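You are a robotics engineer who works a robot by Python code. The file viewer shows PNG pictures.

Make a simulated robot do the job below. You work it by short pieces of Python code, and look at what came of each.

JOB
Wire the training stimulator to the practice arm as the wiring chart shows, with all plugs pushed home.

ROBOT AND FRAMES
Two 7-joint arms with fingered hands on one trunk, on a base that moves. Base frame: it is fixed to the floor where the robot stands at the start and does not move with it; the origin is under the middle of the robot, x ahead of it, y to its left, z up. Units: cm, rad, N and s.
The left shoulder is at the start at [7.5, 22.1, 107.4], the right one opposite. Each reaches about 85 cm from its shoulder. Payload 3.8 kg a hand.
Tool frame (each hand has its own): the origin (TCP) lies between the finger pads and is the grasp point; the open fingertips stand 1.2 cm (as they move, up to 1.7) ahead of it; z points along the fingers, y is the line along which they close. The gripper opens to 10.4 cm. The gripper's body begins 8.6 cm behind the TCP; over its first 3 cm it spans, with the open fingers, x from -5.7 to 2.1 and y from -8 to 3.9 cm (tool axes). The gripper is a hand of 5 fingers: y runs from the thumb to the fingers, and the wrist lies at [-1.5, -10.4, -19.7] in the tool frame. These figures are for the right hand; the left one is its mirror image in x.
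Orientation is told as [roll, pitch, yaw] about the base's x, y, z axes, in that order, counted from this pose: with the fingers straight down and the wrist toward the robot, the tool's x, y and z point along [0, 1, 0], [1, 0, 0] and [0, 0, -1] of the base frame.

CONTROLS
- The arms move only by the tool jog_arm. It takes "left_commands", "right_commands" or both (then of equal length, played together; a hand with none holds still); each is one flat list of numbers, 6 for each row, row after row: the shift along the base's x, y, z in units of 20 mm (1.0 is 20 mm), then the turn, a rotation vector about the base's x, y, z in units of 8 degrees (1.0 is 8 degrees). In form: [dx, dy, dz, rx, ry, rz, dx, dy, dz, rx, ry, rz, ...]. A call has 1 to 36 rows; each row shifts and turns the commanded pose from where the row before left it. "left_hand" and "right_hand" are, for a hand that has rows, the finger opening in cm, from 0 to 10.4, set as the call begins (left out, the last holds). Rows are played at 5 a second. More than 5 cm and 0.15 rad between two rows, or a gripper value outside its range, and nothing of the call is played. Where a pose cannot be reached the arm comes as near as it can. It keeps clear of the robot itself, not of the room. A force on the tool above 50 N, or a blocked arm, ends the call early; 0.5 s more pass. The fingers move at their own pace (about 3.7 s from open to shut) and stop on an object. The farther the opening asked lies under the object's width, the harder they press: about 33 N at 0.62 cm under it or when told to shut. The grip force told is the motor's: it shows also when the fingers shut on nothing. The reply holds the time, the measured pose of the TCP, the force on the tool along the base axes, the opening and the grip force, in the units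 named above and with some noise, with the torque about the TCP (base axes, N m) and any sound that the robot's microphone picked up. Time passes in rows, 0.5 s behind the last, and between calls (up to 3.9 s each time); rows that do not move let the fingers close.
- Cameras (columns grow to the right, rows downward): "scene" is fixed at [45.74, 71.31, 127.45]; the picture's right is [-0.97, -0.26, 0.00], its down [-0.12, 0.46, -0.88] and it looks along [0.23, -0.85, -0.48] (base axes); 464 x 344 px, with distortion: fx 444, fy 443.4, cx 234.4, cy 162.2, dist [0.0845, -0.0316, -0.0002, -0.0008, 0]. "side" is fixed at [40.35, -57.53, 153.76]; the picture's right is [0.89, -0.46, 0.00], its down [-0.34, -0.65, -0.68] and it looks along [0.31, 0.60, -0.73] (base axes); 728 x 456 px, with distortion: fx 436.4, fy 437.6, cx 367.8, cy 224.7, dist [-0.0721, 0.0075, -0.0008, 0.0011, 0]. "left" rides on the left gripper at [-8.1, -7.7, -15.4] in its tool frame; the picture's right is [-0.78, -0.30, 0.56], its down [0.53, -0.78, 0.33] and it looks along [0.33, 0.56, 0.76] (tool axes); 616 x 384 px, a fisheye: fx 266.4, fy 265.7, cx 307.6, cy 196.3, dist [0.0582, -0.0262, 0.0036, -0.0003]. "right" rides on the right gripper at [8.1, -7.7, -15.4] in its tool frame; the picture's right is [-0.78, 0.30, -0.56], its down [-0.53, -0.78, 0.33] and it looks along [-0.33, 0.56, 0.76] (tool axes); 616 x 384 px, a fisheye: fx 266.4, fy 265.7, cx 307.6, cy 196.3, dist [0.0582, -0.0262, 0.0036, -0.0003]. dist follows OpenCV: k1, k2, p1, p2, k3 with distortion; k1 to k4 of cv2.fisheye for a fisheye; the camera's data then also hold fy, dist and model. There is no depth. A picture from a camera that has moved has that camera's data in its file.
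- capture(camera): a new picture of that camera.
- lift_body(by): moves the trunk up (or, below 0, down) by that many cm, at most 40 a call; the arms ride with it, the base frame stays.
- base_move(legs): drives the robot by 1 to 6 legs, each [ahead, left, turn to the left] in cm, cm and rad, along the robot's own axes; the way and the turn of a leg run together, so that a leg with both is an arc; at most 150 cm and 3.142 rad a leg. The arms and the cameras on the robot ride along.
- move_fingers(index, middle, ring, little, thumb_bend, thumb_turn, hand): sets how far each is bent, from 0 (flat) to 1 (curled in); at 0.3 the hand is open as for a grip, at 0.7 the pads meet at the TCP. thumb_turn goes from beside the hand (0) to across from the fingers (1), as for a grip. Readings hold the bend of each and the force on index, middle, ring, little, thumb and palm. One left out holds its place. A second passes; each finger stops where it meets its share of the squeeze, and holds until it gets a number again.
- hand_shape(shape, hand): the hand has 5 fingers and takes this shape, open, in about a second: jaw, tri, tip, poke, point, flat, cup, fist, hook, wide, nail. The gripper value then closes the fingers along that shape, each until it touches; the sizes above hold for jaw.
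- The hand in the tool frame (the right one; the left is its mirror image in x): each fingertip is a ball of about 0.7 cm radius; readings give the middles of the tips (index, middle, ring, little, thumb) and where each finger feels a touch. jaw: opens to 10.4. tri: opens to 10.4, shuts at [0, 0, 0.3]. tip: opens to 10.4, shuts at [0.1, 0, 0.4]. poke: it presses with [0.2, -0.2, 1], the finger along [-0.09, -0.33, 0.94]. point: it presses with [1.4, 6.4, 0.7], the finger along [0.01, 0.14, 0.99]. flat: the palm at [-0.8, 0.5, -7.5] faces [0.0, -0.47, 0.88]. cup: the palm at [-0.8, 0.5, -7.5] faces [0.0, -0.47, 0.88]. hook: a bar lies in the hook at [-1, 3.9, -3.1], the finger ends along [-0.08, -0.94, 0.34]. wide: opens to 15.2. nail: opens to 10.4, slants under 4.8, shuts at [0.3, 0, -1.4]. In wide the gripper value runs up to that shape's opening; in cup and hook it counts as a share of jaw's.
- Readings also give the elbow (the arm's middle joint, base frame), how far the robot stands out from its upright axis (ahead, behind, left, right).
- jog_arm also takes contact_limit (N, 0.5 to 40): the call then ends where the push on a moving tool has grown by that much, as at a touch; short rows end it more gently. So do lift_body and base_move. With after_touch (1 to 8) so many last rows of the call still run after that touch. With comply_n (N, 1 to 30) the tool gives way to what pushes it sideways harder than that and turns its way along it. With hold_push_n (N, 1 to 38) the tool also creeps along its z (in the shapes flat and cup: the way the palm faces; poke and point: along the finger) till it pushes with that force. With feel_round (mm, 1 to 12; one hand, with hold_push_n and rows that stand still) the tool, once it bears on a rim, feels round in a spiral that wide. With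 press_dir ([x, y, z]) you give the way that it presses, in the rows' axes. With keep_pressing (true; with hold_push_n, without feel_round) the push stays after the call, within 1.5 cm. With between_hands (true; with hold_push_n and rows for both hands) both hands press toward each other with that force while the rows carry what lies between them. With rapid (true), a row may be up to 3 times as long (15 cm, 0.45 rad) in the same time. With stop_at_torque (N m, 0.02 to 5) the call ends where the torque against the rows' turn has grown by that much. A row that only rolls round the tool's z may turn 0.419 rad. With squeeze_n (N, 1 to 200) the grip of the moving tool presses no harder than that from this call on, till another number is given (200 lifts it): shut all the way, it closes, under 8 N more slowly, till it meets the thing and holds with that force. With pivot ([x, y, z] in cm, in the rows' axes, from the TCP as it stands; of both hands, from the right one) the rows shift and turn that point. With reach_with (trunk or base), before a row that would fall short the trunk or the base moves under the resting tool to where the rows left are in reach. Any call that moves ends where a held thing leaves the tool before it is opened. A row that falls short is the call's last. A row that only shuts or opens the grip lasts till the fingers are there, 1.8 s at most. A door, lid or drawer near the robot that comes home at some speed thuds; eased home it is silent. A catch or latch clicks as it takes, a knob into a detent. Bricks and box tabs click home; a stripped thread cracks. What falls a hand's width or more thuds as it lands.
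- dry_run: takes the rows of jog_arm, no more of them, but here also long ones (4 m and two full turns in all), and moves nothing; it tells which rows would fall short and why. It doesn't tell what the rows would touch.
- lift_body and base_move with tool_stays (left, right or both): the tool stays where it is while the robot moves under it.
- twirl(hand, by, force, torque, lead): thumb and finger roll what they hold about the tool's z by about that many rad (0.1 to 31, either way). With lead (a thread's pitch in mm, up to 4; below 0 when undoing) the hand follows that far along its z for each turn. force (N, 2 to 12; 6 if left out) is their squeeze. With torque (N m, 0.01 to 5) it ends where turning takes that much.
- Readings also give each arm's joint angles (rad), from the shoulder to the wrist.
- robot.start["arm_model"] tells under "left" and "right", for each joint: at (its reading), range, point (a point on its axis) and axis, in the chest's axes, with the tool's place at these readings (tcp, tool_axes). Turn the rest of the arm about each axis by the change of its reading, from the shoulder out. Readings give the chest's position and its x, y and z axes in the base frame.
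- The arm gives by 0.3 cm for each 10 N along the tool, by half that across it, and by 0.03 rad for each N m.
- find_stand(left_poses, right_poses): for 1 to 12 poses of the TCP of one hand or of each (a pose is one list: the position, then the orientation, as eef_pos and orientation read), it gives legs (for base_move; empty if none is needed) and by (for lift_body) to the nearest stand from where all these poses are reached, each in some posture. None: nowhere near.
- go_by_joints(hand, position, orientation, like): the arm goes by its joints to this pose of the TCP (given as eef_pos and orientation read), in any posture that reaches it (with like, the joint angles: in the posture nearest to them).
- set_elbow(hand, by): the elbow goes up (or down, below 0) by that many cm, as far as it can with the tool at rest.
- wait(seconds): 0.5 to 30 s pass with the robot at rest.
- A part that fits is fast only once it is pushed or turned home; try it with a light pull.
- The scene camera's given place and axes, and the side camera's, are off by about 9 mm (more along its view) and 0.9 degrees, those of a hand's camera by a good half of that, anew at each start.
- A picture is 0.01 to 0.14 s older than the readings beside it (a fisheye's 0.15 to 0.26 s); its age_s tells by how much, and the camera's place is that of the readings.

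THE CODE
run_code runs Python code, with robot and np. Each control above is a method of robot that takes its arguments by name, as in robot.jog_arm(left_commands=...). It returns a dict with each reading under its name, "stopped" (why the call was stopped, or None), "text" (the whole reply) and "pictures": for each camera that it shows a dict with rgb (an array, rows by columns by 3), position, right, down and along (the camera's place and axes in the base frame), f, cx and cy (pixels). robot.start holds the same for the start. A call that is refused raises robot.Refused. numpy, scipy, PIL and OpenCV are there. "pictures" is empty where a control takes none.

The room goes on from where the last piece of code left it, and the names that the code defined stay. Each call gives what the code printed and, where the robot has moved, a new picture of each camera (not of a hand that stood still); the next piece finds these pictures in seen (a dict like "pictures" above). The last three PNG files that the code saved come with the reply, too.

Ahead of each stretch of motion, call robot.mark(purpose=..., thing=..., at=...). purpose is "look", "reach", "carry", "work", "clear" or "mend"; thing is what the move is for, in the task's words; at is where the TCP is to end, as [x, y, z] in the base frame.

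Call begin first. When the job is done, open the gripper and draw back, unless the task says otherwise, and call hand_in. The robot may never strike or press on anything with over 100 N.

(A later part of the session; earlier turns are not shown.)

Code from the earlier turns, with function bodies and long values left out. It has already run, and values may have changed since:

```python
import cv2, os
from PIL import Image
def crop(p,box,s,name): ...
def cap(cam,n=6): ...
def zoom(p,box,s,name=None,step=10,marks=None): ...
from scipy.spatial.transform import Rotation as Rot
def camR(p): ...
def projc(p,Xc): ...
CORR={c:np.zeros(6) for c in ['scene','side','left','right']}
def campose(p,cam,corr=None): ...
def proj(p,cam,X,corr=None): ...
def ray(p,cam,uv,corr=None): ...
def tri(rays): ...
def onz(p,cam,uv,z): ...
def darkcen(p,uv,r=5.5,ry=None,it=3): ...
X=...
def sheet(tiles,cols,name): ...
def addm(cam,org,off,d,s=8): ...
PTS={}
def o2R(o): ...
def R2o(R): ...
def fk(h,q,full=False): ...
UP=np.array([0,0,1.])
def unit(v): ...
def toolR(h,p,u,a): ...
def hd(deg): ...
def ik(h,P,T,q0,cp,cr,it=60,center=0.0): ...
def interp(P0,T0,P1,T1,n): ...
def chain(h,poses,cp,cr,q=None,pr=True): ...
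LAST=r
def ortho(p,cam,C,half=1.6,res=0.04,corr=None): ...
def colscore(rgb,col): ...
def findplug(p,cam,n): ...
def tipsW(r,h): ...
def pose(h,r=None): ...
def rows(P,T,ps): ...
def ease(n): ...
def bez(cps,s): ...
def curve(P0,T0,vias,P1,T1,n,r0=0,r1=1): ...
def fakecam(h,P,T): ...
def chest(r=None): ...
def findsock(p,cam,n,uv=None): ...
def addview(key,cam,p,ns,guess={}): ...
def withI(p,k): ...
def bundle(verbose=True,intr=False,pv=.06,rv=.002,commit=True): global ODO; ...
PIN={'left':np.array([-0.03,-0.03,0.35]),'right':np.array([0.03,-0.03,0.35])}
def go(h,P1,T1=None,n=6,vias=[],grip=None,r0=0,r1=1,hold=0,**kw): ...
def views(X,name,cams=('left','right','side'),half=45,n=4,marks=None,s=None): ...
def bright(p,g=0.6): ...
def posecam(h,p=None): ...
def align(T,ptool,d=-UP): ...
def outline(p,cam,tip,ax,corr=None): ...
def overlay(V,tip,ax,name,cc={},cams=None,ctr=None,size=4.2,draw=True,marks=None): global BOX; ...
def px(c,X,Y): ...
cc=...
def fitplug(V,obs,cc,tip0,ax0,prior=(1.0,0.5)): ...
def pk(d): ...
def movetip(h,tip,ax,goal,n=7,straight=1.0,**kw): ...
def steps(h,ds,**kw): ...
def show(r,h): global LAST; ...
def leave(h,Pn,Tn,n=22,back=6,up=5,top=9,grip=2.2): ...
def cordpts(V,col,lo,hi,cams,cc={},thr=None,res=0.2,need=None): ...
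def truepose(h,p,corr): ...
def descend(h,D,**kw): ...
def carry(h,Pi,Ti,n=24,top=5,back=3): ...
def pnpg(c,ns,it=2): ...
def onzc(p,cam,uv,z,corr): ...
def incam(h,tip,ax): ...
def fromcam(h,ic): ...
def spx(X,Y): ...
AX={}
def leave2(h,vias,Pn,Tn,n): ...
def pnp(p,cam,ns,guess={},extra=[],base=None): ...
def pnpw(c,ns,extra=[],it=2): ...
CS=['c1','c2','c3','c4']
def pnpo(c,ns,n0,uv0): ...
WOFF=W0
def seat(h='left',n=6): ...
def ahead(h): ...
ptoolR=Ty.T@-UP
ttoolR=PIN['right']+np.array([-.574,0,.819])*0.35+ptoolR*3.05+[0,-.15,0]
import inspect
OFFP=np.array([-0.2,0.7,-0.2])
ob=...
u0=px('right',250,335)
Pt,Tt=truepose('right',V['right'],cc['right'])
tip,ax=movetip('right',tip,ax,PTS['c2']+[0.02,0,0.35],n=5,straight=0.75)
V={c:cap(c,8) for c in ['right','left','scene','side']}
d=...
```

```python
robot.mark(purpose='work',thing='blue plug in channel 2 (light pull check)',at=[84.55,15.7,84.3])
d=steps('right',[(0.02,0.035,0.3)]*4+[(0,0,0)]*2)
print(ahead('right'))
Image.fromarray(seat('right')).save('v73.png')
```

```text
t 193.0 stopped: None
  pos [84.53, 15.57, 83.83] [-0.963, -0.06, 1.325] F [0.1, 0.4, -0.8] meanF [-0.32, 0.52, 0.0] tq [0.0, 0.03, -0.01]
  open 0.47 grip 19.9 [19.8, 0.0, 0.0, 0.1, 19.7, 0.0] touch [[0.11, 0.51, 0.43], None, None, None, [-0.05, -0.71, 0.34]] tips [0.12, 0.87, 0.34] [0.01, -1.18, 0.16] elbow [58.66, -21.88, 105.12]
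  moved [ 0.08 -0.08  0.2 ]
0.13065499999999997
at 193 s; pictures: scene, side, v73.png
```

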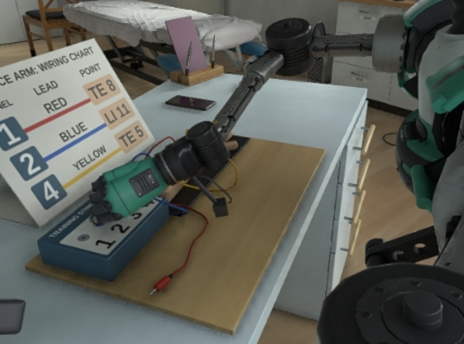

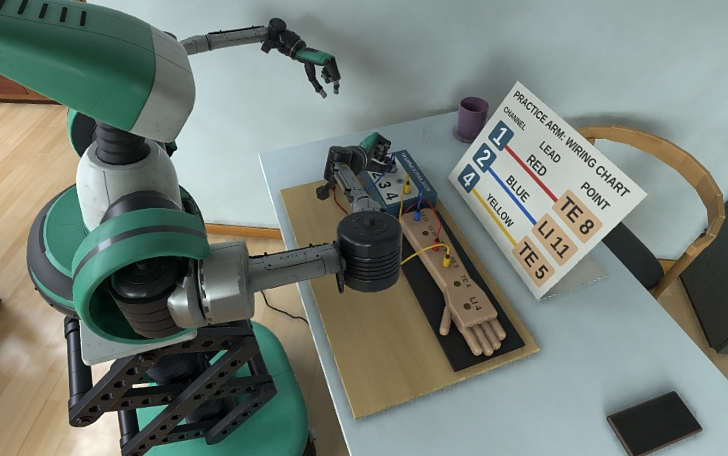

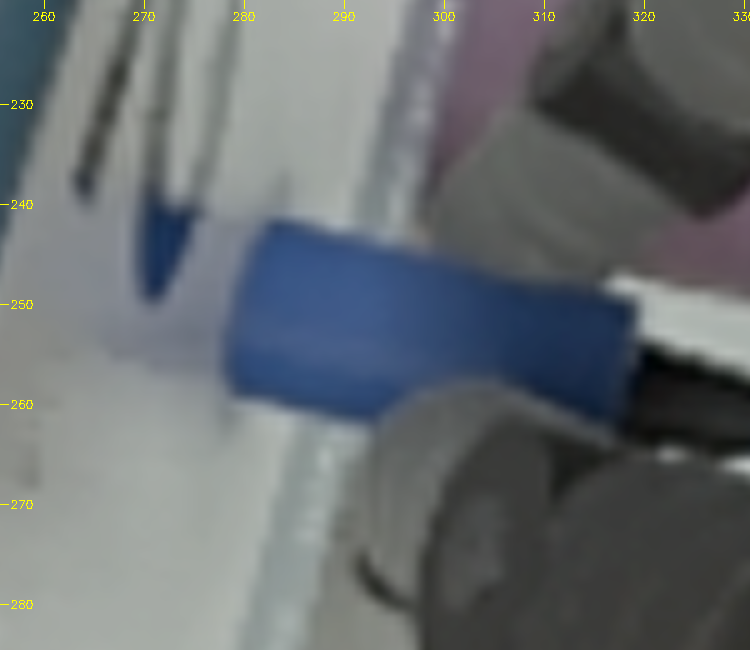

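```python
d=steps('right',[(0,0,0.08)]*4+[(0,0,0)]*3,contact_limit=2.5)
print(ahead('right'))
Image.fromarray(seat('right')).save('v74.png')
```

```text
t 194.1 stopped: stopped in row 3 (right hand): the force on the tool changed by as much as was asked; the commanded pose now lies on the row's line, as far along as the tool got
  pos [84.55, 15.67, 84.01] [-0.963, -0.06, 1.325] F [-0.4, -0.8, -3.6] meanF None tq [-0.01, 0.01, -0.01]
  open 0.48 grip 20.2 [19.2, 0.1, 0.1, 0.1, 19.6, 0.0] touch [[0.13, 0.48, 0.4], None, None, None, [0.05, -0.68, 0.29]] tips [0.05, 0.76, 0.4] [0.01, -1.18, 0.16] elbow [58.66, -21.88, 105.12]
  moved [0.02 0.1  0.18]
0.01879499999999999
at 194 s; pictures: scene, side, v74.png
```

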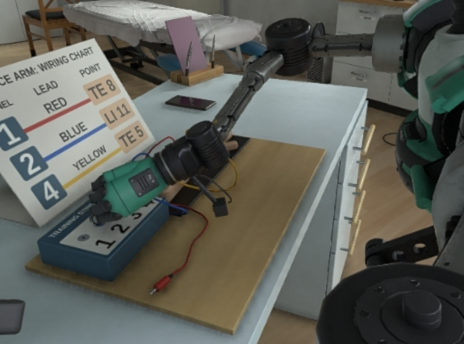

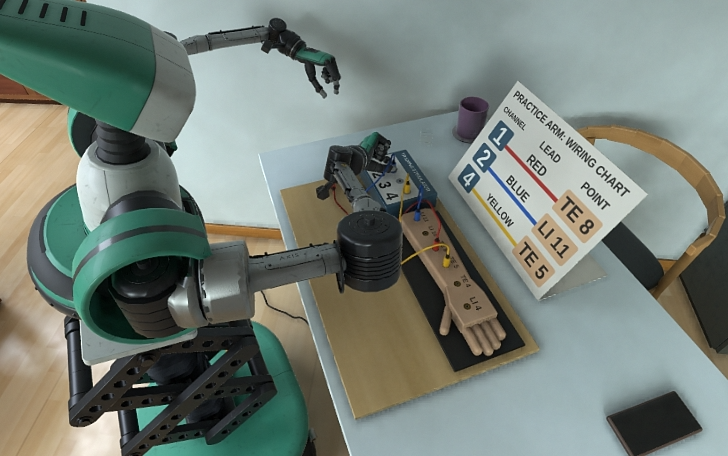

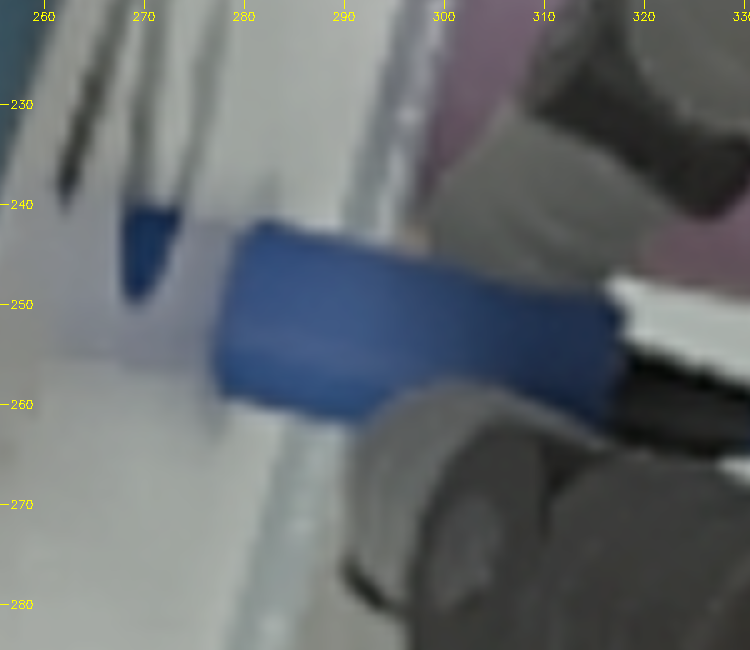

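```python
n='rL'
Tp=toolR('right',AX[n],UP,35); G=PTS[n]-AX[n]*0.3+UP*0.3-OFFP-Tp@PIN['right']
lr=leave('right',G+UP*2.4,Tp,n=20,back=8,up=5,top=9)
A=np.array(lr).reshape(-1,6); print(len(A),np.linalg.norm(A[:,:3],axis=1).max()*2,np.linalg.norm(A[:,3:],axis=1).max()*8)
dr=robot.dry_run(right_commands=lr)['text']; print(dr)
if 'every row is in reach' in dr and np.linalg.norm(A[:,3:],axis=1).max()*8<8.55:
    robot.mark(purpose='reach',thing='free plug of the red lead',at=[float(v) for v in G])
    show(robot.jog_arm(right_commands=lr,right_hand=2.2),'right')
    V={c:cap(c,6) for c in ['right','left','scene','side']}
    pnpw('right',['c1','c3'])
    Pt,Tt=truepose('right',V['right'],cc['right']); print(Pt-pose('right')[0], Pt+Tt@PIN['right']-PTS[n])
    overlay(V,PTS['rLt'],AX[n],'v75.png',cc,['right','left','scene','side'],size=5,marks=[Pt+Tt@np.array(LAST['right_fingertips'][i]) for i in (0,4)])
```

```text
26 1.2212391248236503 7.491356546702766
every row is in reach
right fingertips at the last pose, as now bent (base frame): [[71.6, 21.6, 80.4], [69.3, 17.8, 85.0], [68.6, 16.1, 84.6], [68.1, 15.0, 84.2], [69.6, 22.1, 80.5]]
t 200.4 stopped: None
  pos [70.82, 21.53, 80.6] [0.606, -0.002, -0.302] F [0.5, -0.3, 0.3] meanF None tq [-0.01, -0.03, 0.02]
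  open 2.22 grip 0.1 [0.1, 0.0, 0.0, 0.0, 0.0, 0.1] touch None tips [0.02, 1.77, 0.41] [-0.03, -1.9, 0.29] elbow [52.4, -18.92, 88.72]
right shift world [-0.338  0.707  0.112] [ 0.353 -0.006 -0.347] post [[-0.0, -0.1], [0.0, 0.1]]
right shift world [-0.338  0.707  0.112] [ 0.353 -0.006 -0.347] post [[-0.0, -0.1], [0.0, 0.1]]
[-0.316  0.892  0.19 ] [-0.02  -0.1    3.101]
at 200 s; pictures: scene, right, side, v75.png
```

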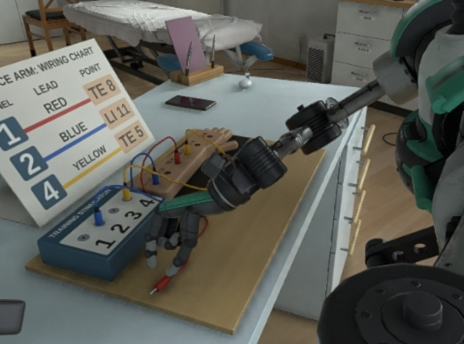

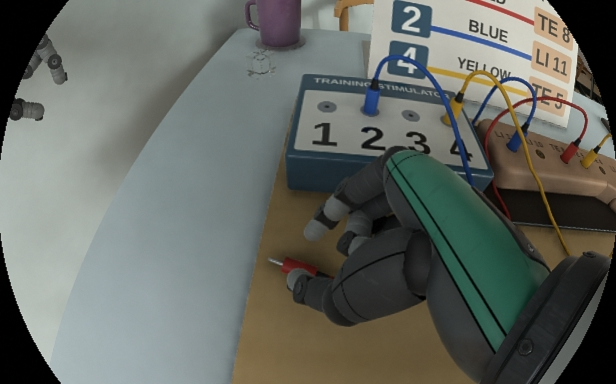

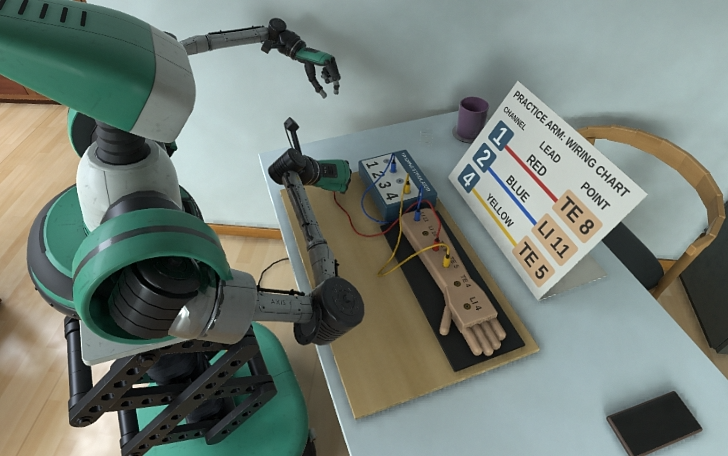

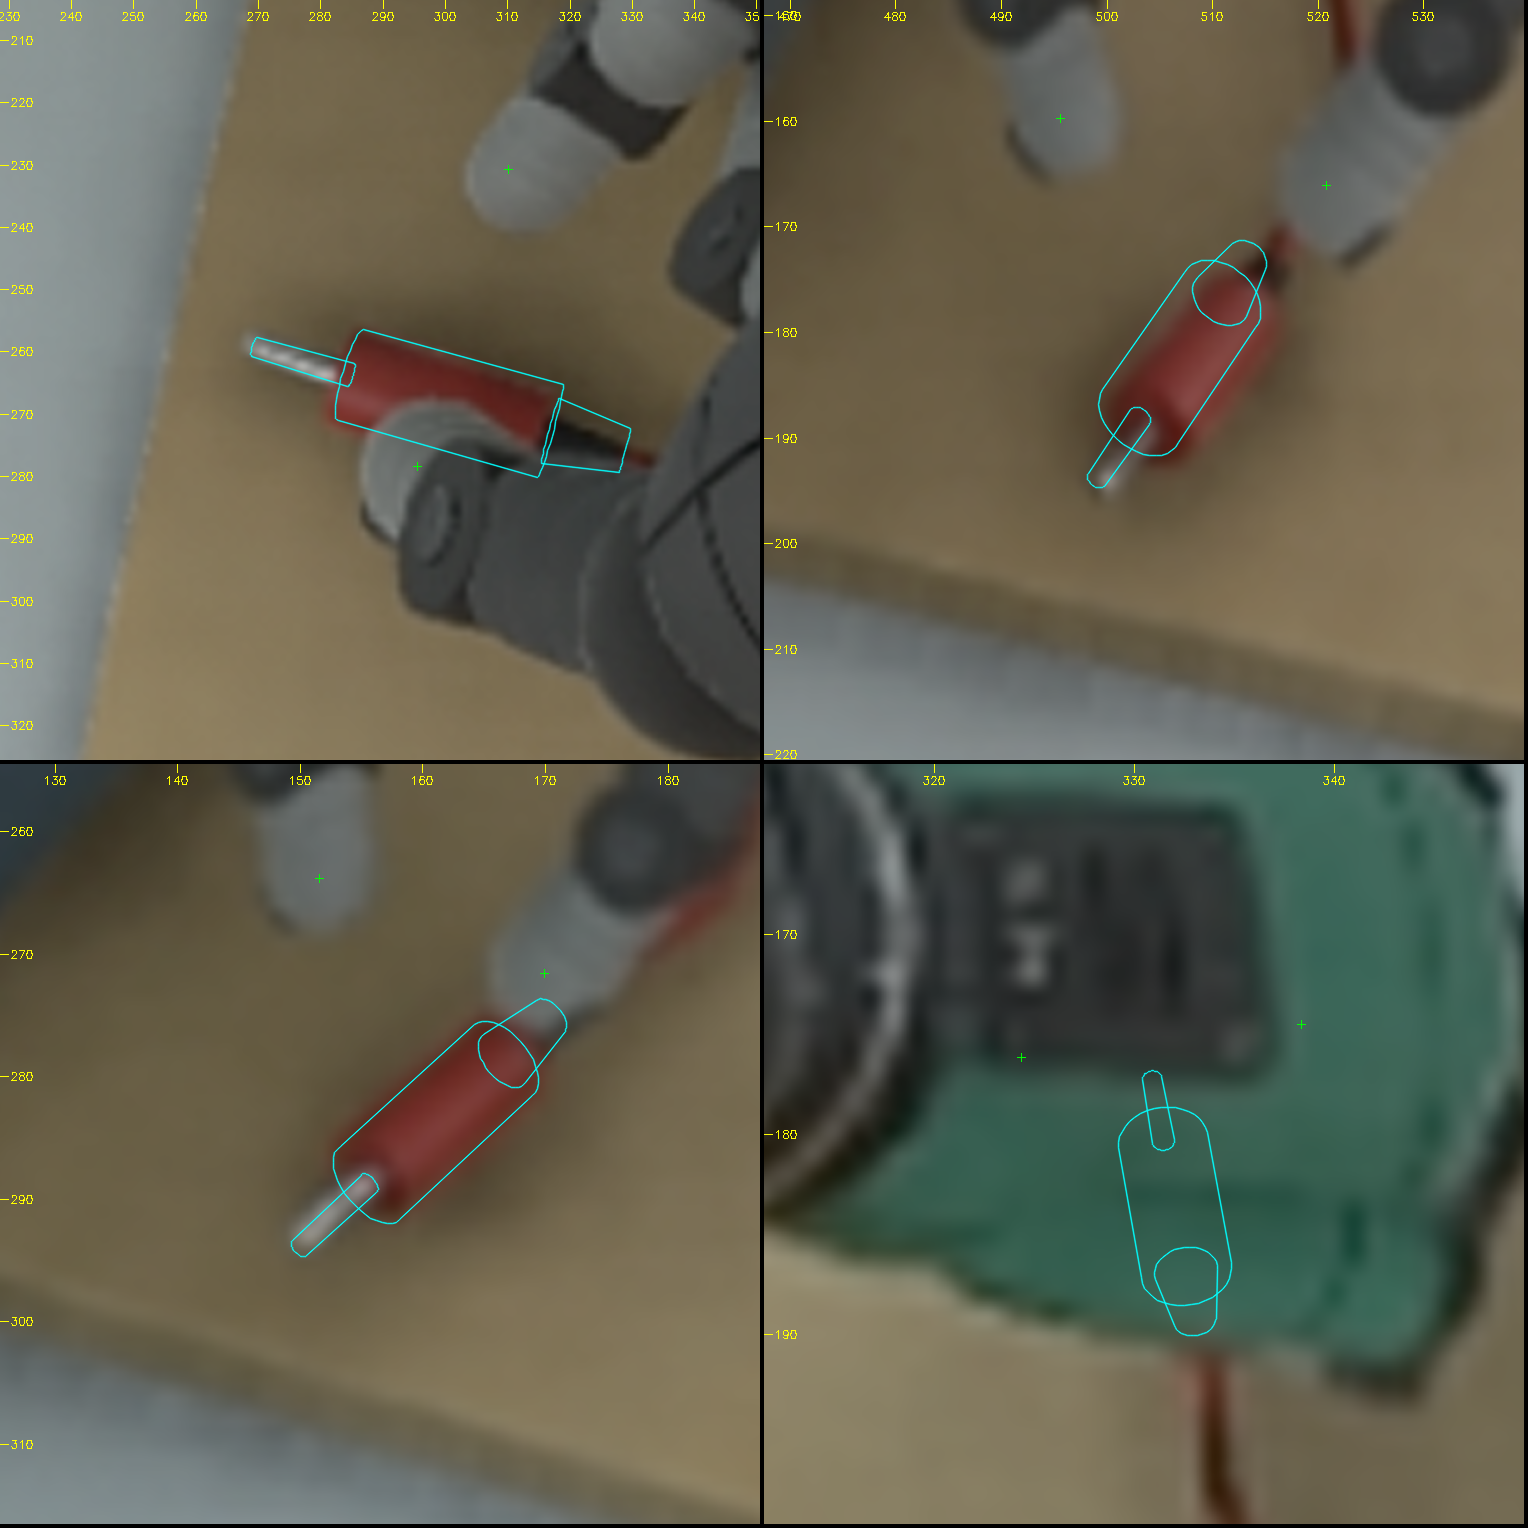

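```python
E=np.array(LAST['right_elbow'])
t=[]
for c in ['scene','side']:
    m=proj(V[c],c,[E-UP*k for k in (0,4,8,11.9)]); print(m)
    u,v=m[0]; t.append(zoom(bright(V[c],.7),(u-60,v-50,u+60,v+70),6,None,20,m))
sheet(t,2,'v76.png')
```

```text
[[311.801 126.955]
 [310.521 143.548]
 [309.306 159.506]
 [308.178 174.498]]
[[329.773 309.497]
 [331.208 321.18 ]
 [332.542 332.003]
 [333.756 341.81 ]]
at 200 s; pictures: v76.png
```

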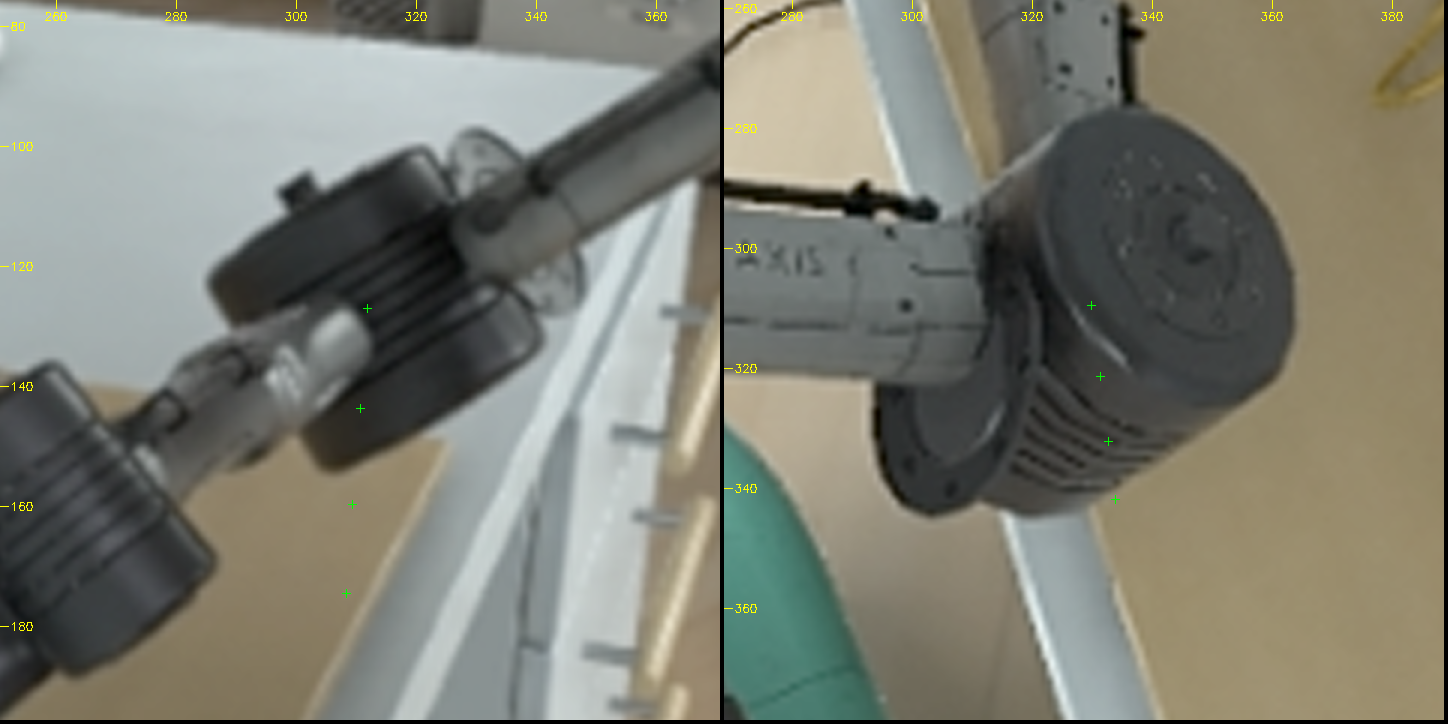

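```python
d=descend('right',np.array([-0.17,-0.15,-2.8]),contact_limit=4)
show(robot.jog_arm(right_commands=[0.]*36,right_hand=0,squeeze_n=10,hold_push_n=4,press_dir=[0,0,-1]),'right')
print(ahead('right'))
V={c:cap(c,6) for c in ['right','left','scene','side']}
pnpw('right',['c1','c3'])
Pt,Tt=truepose('right',V['right'],cc['right']); print(Pt-pose('right')[0], Pt+Tt@PIN['right']-PTS[n])
overlay(V,PTS['rLt'],AX[n],'v77.png',cc,['right','left','scene','side'],size=5,marks=[Pt+Tt@np.array(LAST['right_fingertips'][i]) for i in (0,4)])
```

```text
t 202.6 stopped: stopped in row 8 (right hand): the force on the tool changed by as much as was asked; the commanded pose now lies on the row's line, as far along as the tool got
  pos [70.68, 21.28, 78.24] [0.606, -0.002, -0.302] F [0.1, -0.7, 3.1] meanF None tq [0.04, 0.04, 0.03]
  open 2.17 grip 0.1 [0.1, 0.1, 0.1, 0.0, 2.9, 0.0] touch [None, None, None, None, [-0.48, -2.02, 1.07]] tips [0.02, 1.77, 0.41] [0.06, -1.95, 0.28] elbow [51.89, -19.67, 87.99]
  moved [-0.14 -0.25 -2.36]
t 205.3 stopped: None
  pos [70.5, 21.48, 78.18] [0.607, -0.004, -0.302] F [-0.3, -1.3, 5.3] meanF [-0.37, -0.16, 3.92] tq [0.03, 0.01, 0.0]
  open 0.55 grip 9.8 [10.0, 0.0, 0.0, 0.1, 12.7, 0.1] touch [[0.03, 0.46, 0.47], None, None, None, [0.0, -0.72, 0.62]] tips [0.17, 0.87, 0.44] [0.08, -1.1, 0.34] elbow [51.54, -19.26, 88.04]
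0.19008499999999998
right shift world [-0.224  0.819 -0.004] [ 0.382  0.015 -0.145] post [[-0.0, -0.1], [0.0, 0.1]]
right shift world [-0.224  0.819 -0.004] [ 0.382  0.015 -0.145] post [[-0.0, -0.1], [0.0, 0.1]]
[-0.376  0.762  0.017] [-0.401 -0.279  0.508]
at 205 s; pictures: scene, right, side, v77.png
```

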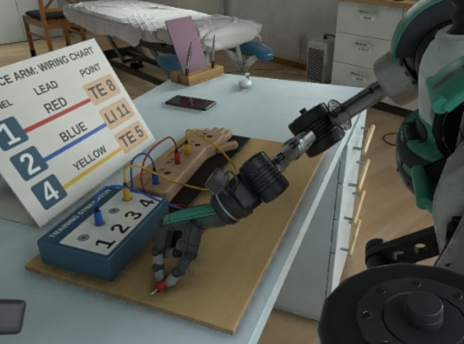

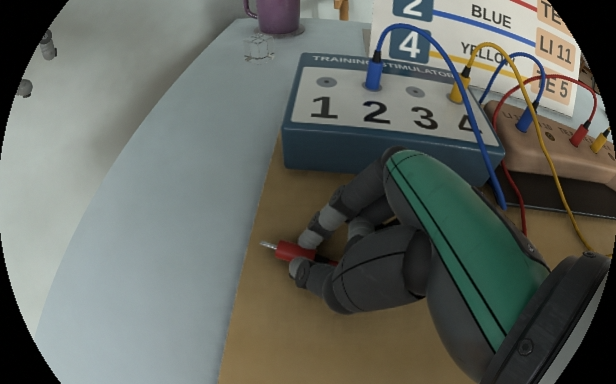

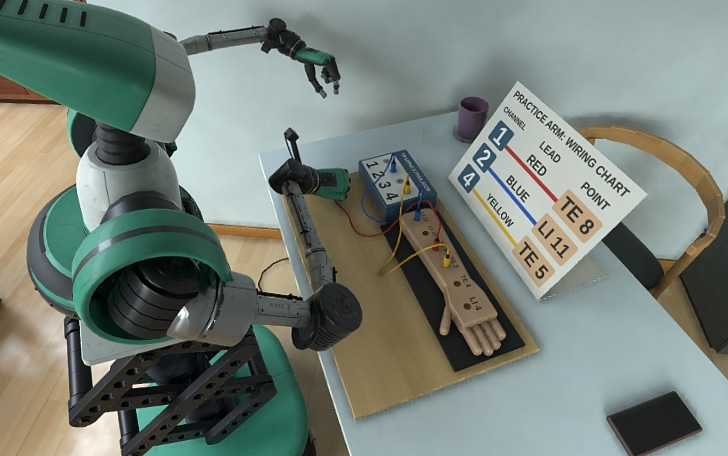

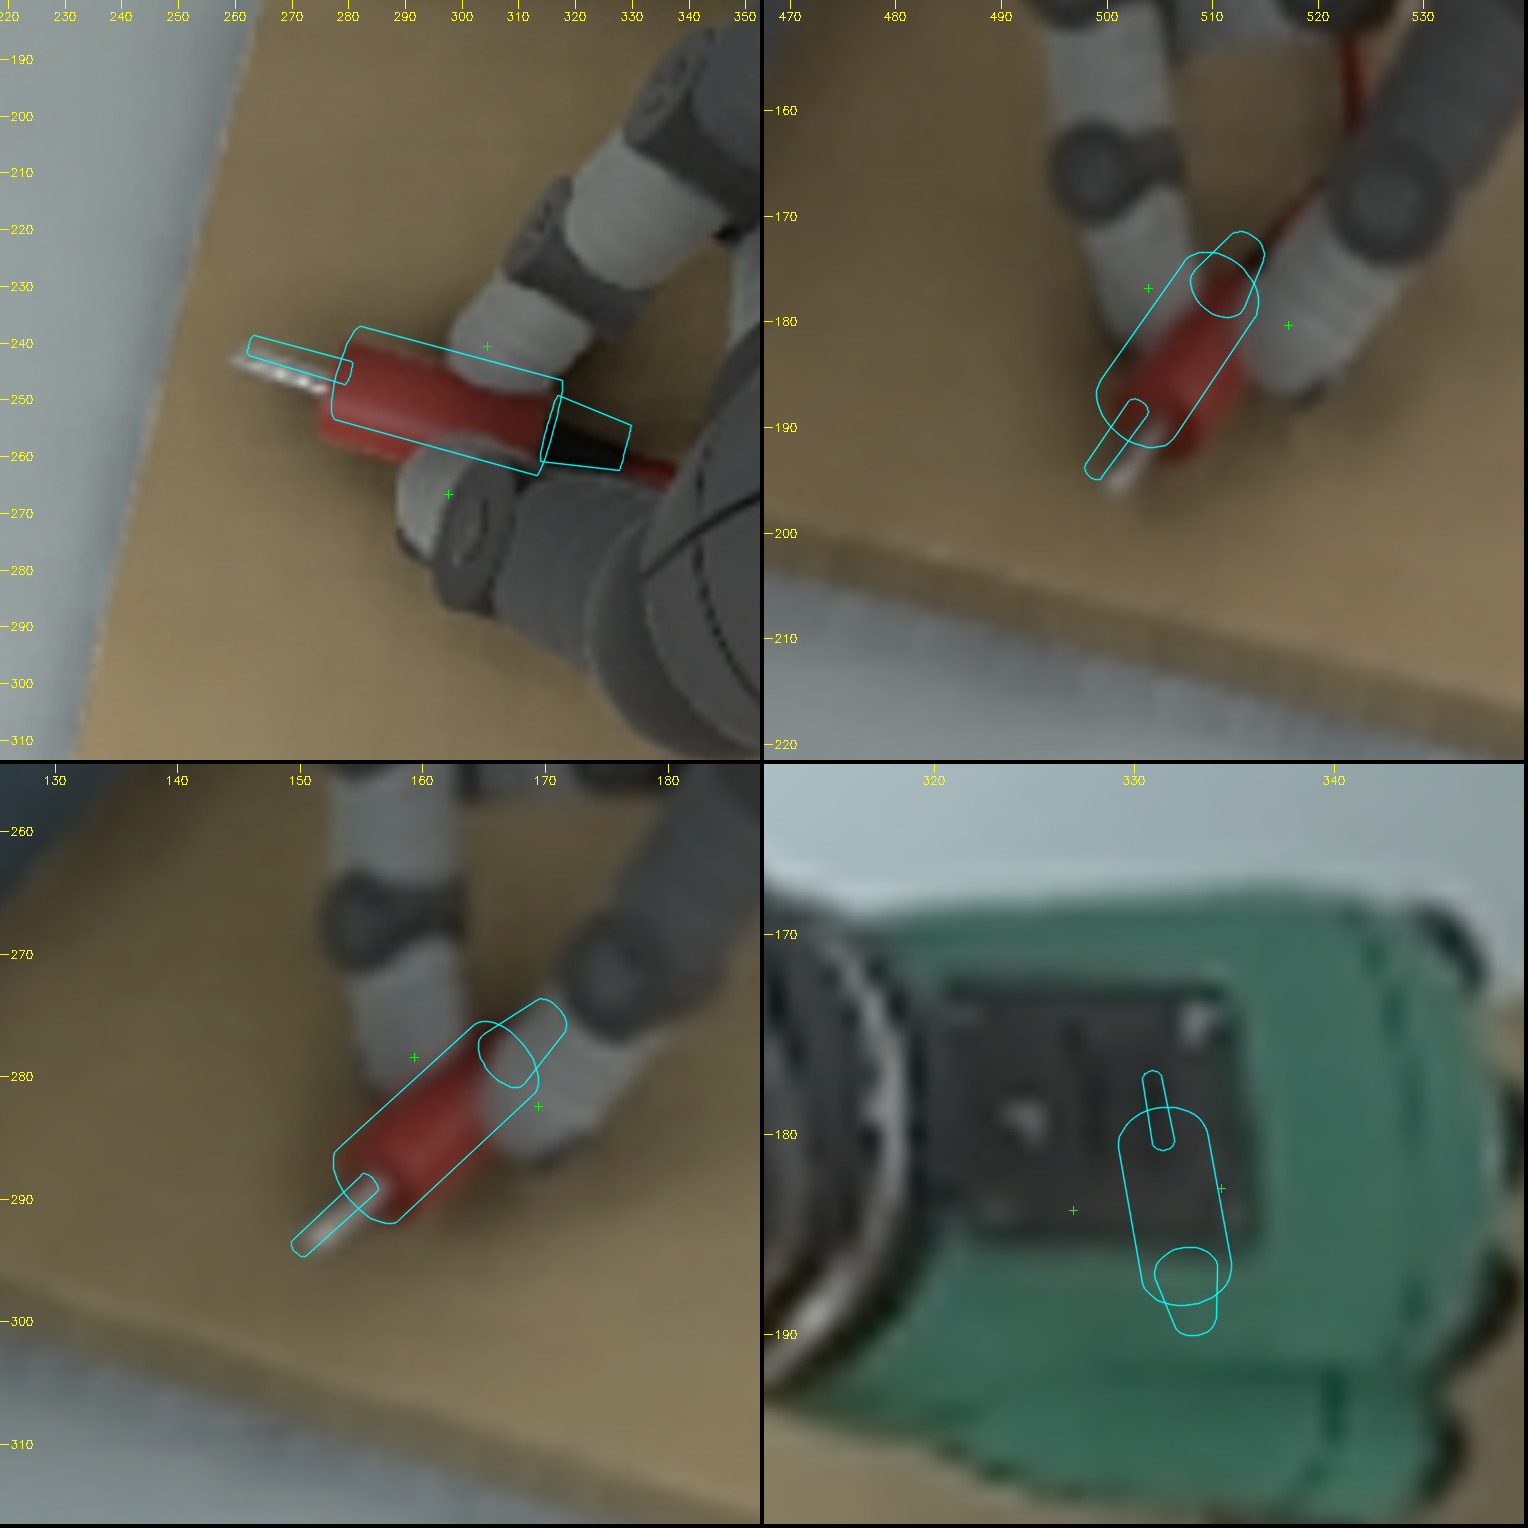

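```python
sock='c1'; OFFI=np.array([-0.1,0.55,-0.35])
Ti=align(toolR('right',-UP,hd(163),35),ptoolR); Pi=PTS[sock]+UP*1.0-Ti@ttoolR-OFFI
lr=carry('right',Pi,Ti,22,4,4)
A=np.array(lr).reshape(-1,6); print(len(A),np.linalg.norm(A[:,:3],axis=1).max()*2,np.linalg.norm(A[:,3:],axis=1).max()*8)
P_,T_=pose('right')
for a in A:
    P_=P_+a[:3]*2; T_=Rot.from_rotvec(np.radians(a[3:]*8)).as_matrix()@T_; print(np.round(P_,1),np.round(P_+T_@ttoolR,1))
print(robot.dry_run(right_commands=lr)['text'])
```

```text
25 1.0536612732287634 7.162701582111849
[70.5 21.5 78.6] [71.5 24.6 77.9]
[70.5 21.5 79.4] [71.5 24.6 78.7]
[70.5 21.5 80.2] [71.5 24.6 79.5]
[70.5 21.5 80.8] [71.4 24.6 80.1]
[70.6 21.5 81.7] [71.4 24.6 80.8]
[70.7 21.5 82.7] [71.3 24.5 81.6]
[71.  21.5 83.7] [71.5 24.5 82.3]
[71.4 21.5 84.7] [71.7 24.3 83. ]
[71.9 21.5 85.6] [72.1 24.2 83.7]
[72.6 21.4 86.4] [72.6 24.  84.3]
[73.4 21.4 87.2] [73.3 23.8 84.8]
[74.2 21.4 87.7] [74.1 23.5 85.2]
[75.2 21.3 88.2] [75.  23.2 85.5]
[76.2 21.3 88.5] [76.  22.9 85.6]
[77.2 21.2 88.7] [77.1 22.6 85.7]
[78.2 21.1 88.8] [78.2 22.2 85.7]
[79.3 21.  88.8] [79.3 21.8 85.6]
[80.3 20.9 88.7] [80.4 21.4 85.4]
[81.4 20.8 88.4] [81.6 21.  85.1]
[82.3 20.7 88.1] [82.7 20.6 84.7]
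[83.3 20.5 87.6] [83.7 20.2 84.3]
[84.  20.3 87.1] [84.5 20.  83.9]
[84.4 20.2 86.8] [85.  19.8 83.5]
[84.7 20.1 86.5] [85.3 19.8 83.2]
[84.9 20.1 86.3] [85.4 19.7 83.1]
every row is in reach
right fingertips at the last pose, as now bent (base frame): [[85.3, 20.8, 85.7], [80.9, 21.3, 90.2], [81.1, 21.1, 92.0], [81.4, 21.0, 93.3], [84.7, 18.9, 85.9]]
at 205 s; pictures: scene, side
```

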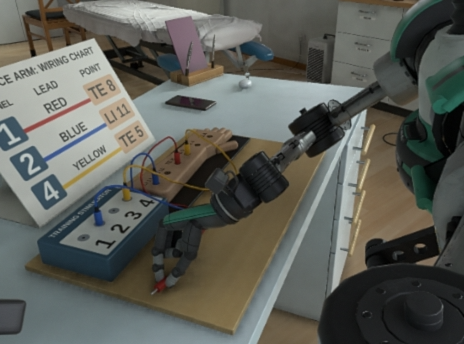

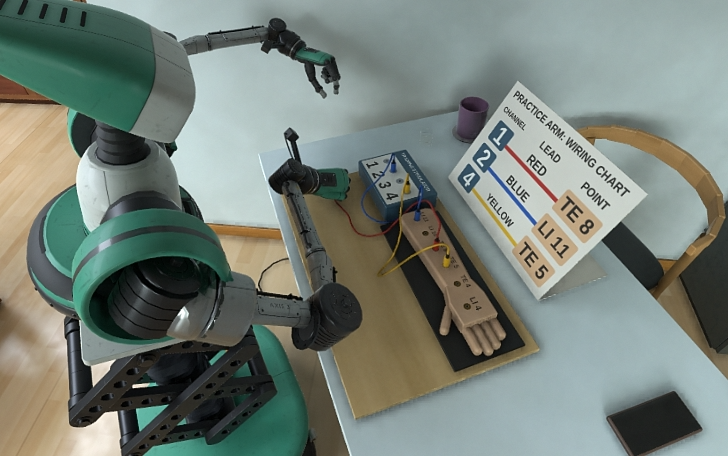

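```python
robot.mark(purpose='carry',thing='red plug to channel 1',at=[float(v) for v in Pi])
show(robot.jog_arm(right_commands=lr),'right'); print(ahead('right'))
V={c:cap(c,8) for c in ['right','left','scene','side']}
P_,T_=pose('right'); tip=P_+T_@ttoolR+OFFI; ax=T_@ptoolR
cc['right']=CORR['right']+np.concatenate([camR(V['right']).T@WOFF,np.zeros(3)])
overlay(V,tip,ax,'v78.png',cc,['right','left','scene','side'],draw=False)
```

```text
t 210.6 stopped: None
  pos [85.01, 20.05, 86.1] [-0.949, 0.057, 1.272] F [-0.7, 1.1, 1.0] meanF None tq [0.02, 0.01, -0.03]
  open 0.67 grip 4.6 [4.2, 0.0, 0.1, 0.0, 4.4, 0.0] touch [[0.12, 0.56, 0.61], None, None, None, [0.03, -0.7, 0.56]] tips [0.04, 0.94, 0.44] [0.18, -1.17, 0.33] elbow [59.36, -16.31, 105.79]
0.18389
at 214 s; pictures: scene, right, side, v78.png
```

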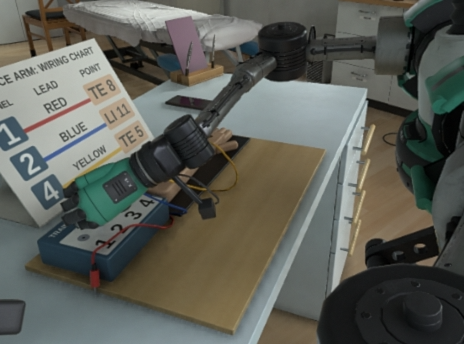

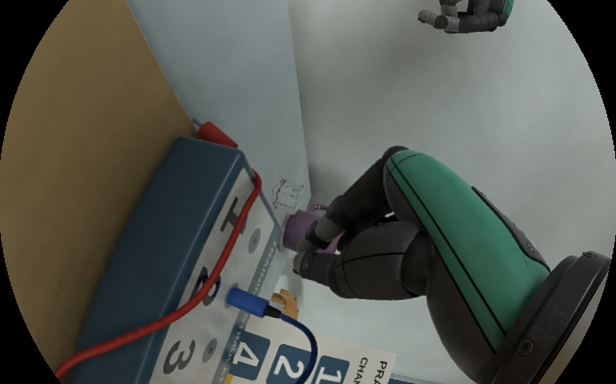

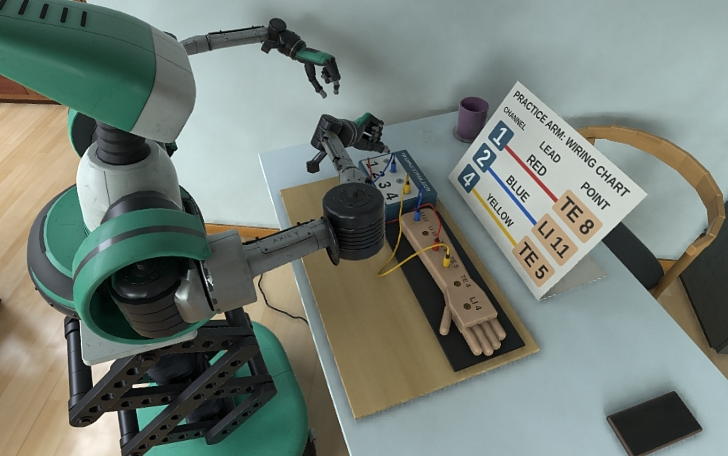

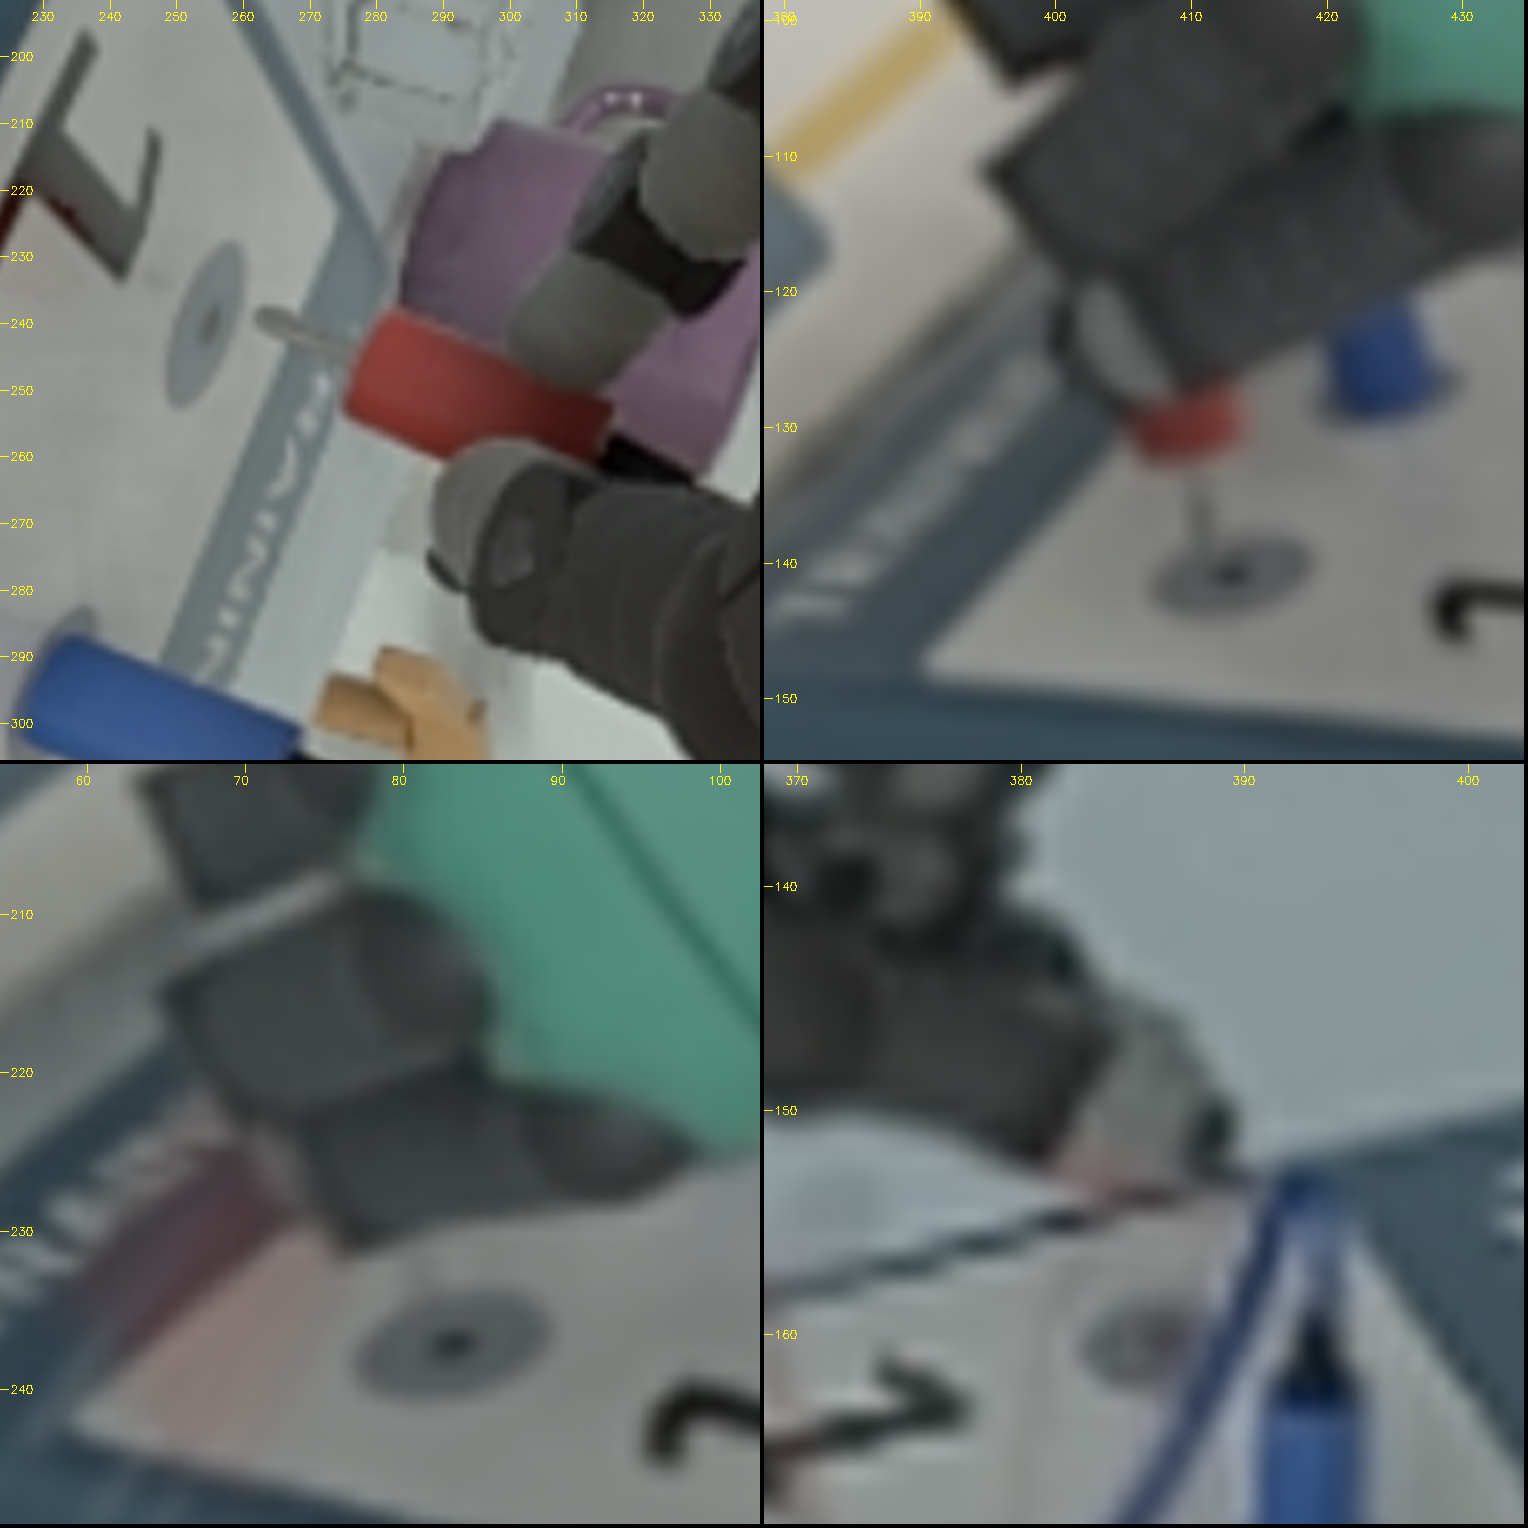

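```python
V={c:cap(c,8) for c in ['right','left','scene','side']}
pnpo('right',['c1','c3'],'c1',np.array([255.,240.])); pnpw('left',['c1','c3'],it=1)
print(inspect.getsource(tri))
Image.fromarray(cv2.resize(bright(V['left'],.75),None,fx=2.4,fy=2.4,interpolation=cv2.INTER_CUBIC)).save('v79.png')
Image.fromarray(cv2.resize(bright(V['right'],.75),None,fx=2.4,fy=2.4,interpolation=cv2.INTER_CUBIC)).save('v80.png')
X=onz(V['scene'],'scene',[96,292],76.8); print(X)
overlay(V,np.array(X).ravel(),-UP,'v81.png',cc,['right','left','scene','side'],draw=False,size=6)
```

```text
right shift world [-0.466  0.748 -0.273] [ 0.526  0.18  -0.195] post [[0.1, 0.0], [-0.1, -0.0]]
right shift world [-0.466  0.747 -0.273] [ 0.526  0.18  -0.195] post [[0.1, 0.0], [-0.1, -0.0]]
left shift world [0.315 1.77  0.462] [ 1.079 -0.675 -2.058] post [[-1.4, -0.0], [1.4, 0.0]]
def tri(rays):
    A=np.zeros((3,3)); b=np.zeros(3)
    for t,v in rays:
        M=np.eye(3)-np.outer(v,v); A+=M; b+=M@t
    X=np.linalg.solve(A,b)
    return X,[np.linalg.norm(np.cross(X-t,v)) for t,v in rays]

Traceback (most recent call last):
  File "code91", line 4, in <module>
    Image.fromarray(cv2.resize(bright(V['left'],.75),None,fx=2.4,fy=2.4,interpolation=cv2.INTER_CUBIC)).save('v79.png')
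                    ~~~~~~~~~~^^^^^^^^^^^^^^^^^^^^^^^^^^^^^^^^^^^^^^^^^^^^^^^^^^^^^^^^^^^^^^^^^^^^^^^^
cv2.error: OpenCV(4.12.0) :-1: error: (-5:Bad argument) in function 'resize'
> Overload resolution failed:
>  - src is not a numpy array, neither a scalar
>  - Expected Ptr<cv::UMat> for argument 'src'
at 215 s; pictures: none, as the robot has not moved
```

```python
zoom(bright(V['left'],.75),(300,0,616,260),4.6,'v79.png',20)
zoom(bright(V['right'],.75),(0,0,616,384),2.4,'v80.png',20)
X=onz(V['scene'],'scene',[96,292],76.8); print(X)
overlay(V,np.array(X).ravel(),-UP,'v81.png',cc,['right','left','scene','side'],draw=False,size=6)
```

```text
[80.069 26.376 76.8  ]
at 215 s; pictures: v79.png, v80.png, v81.png
```

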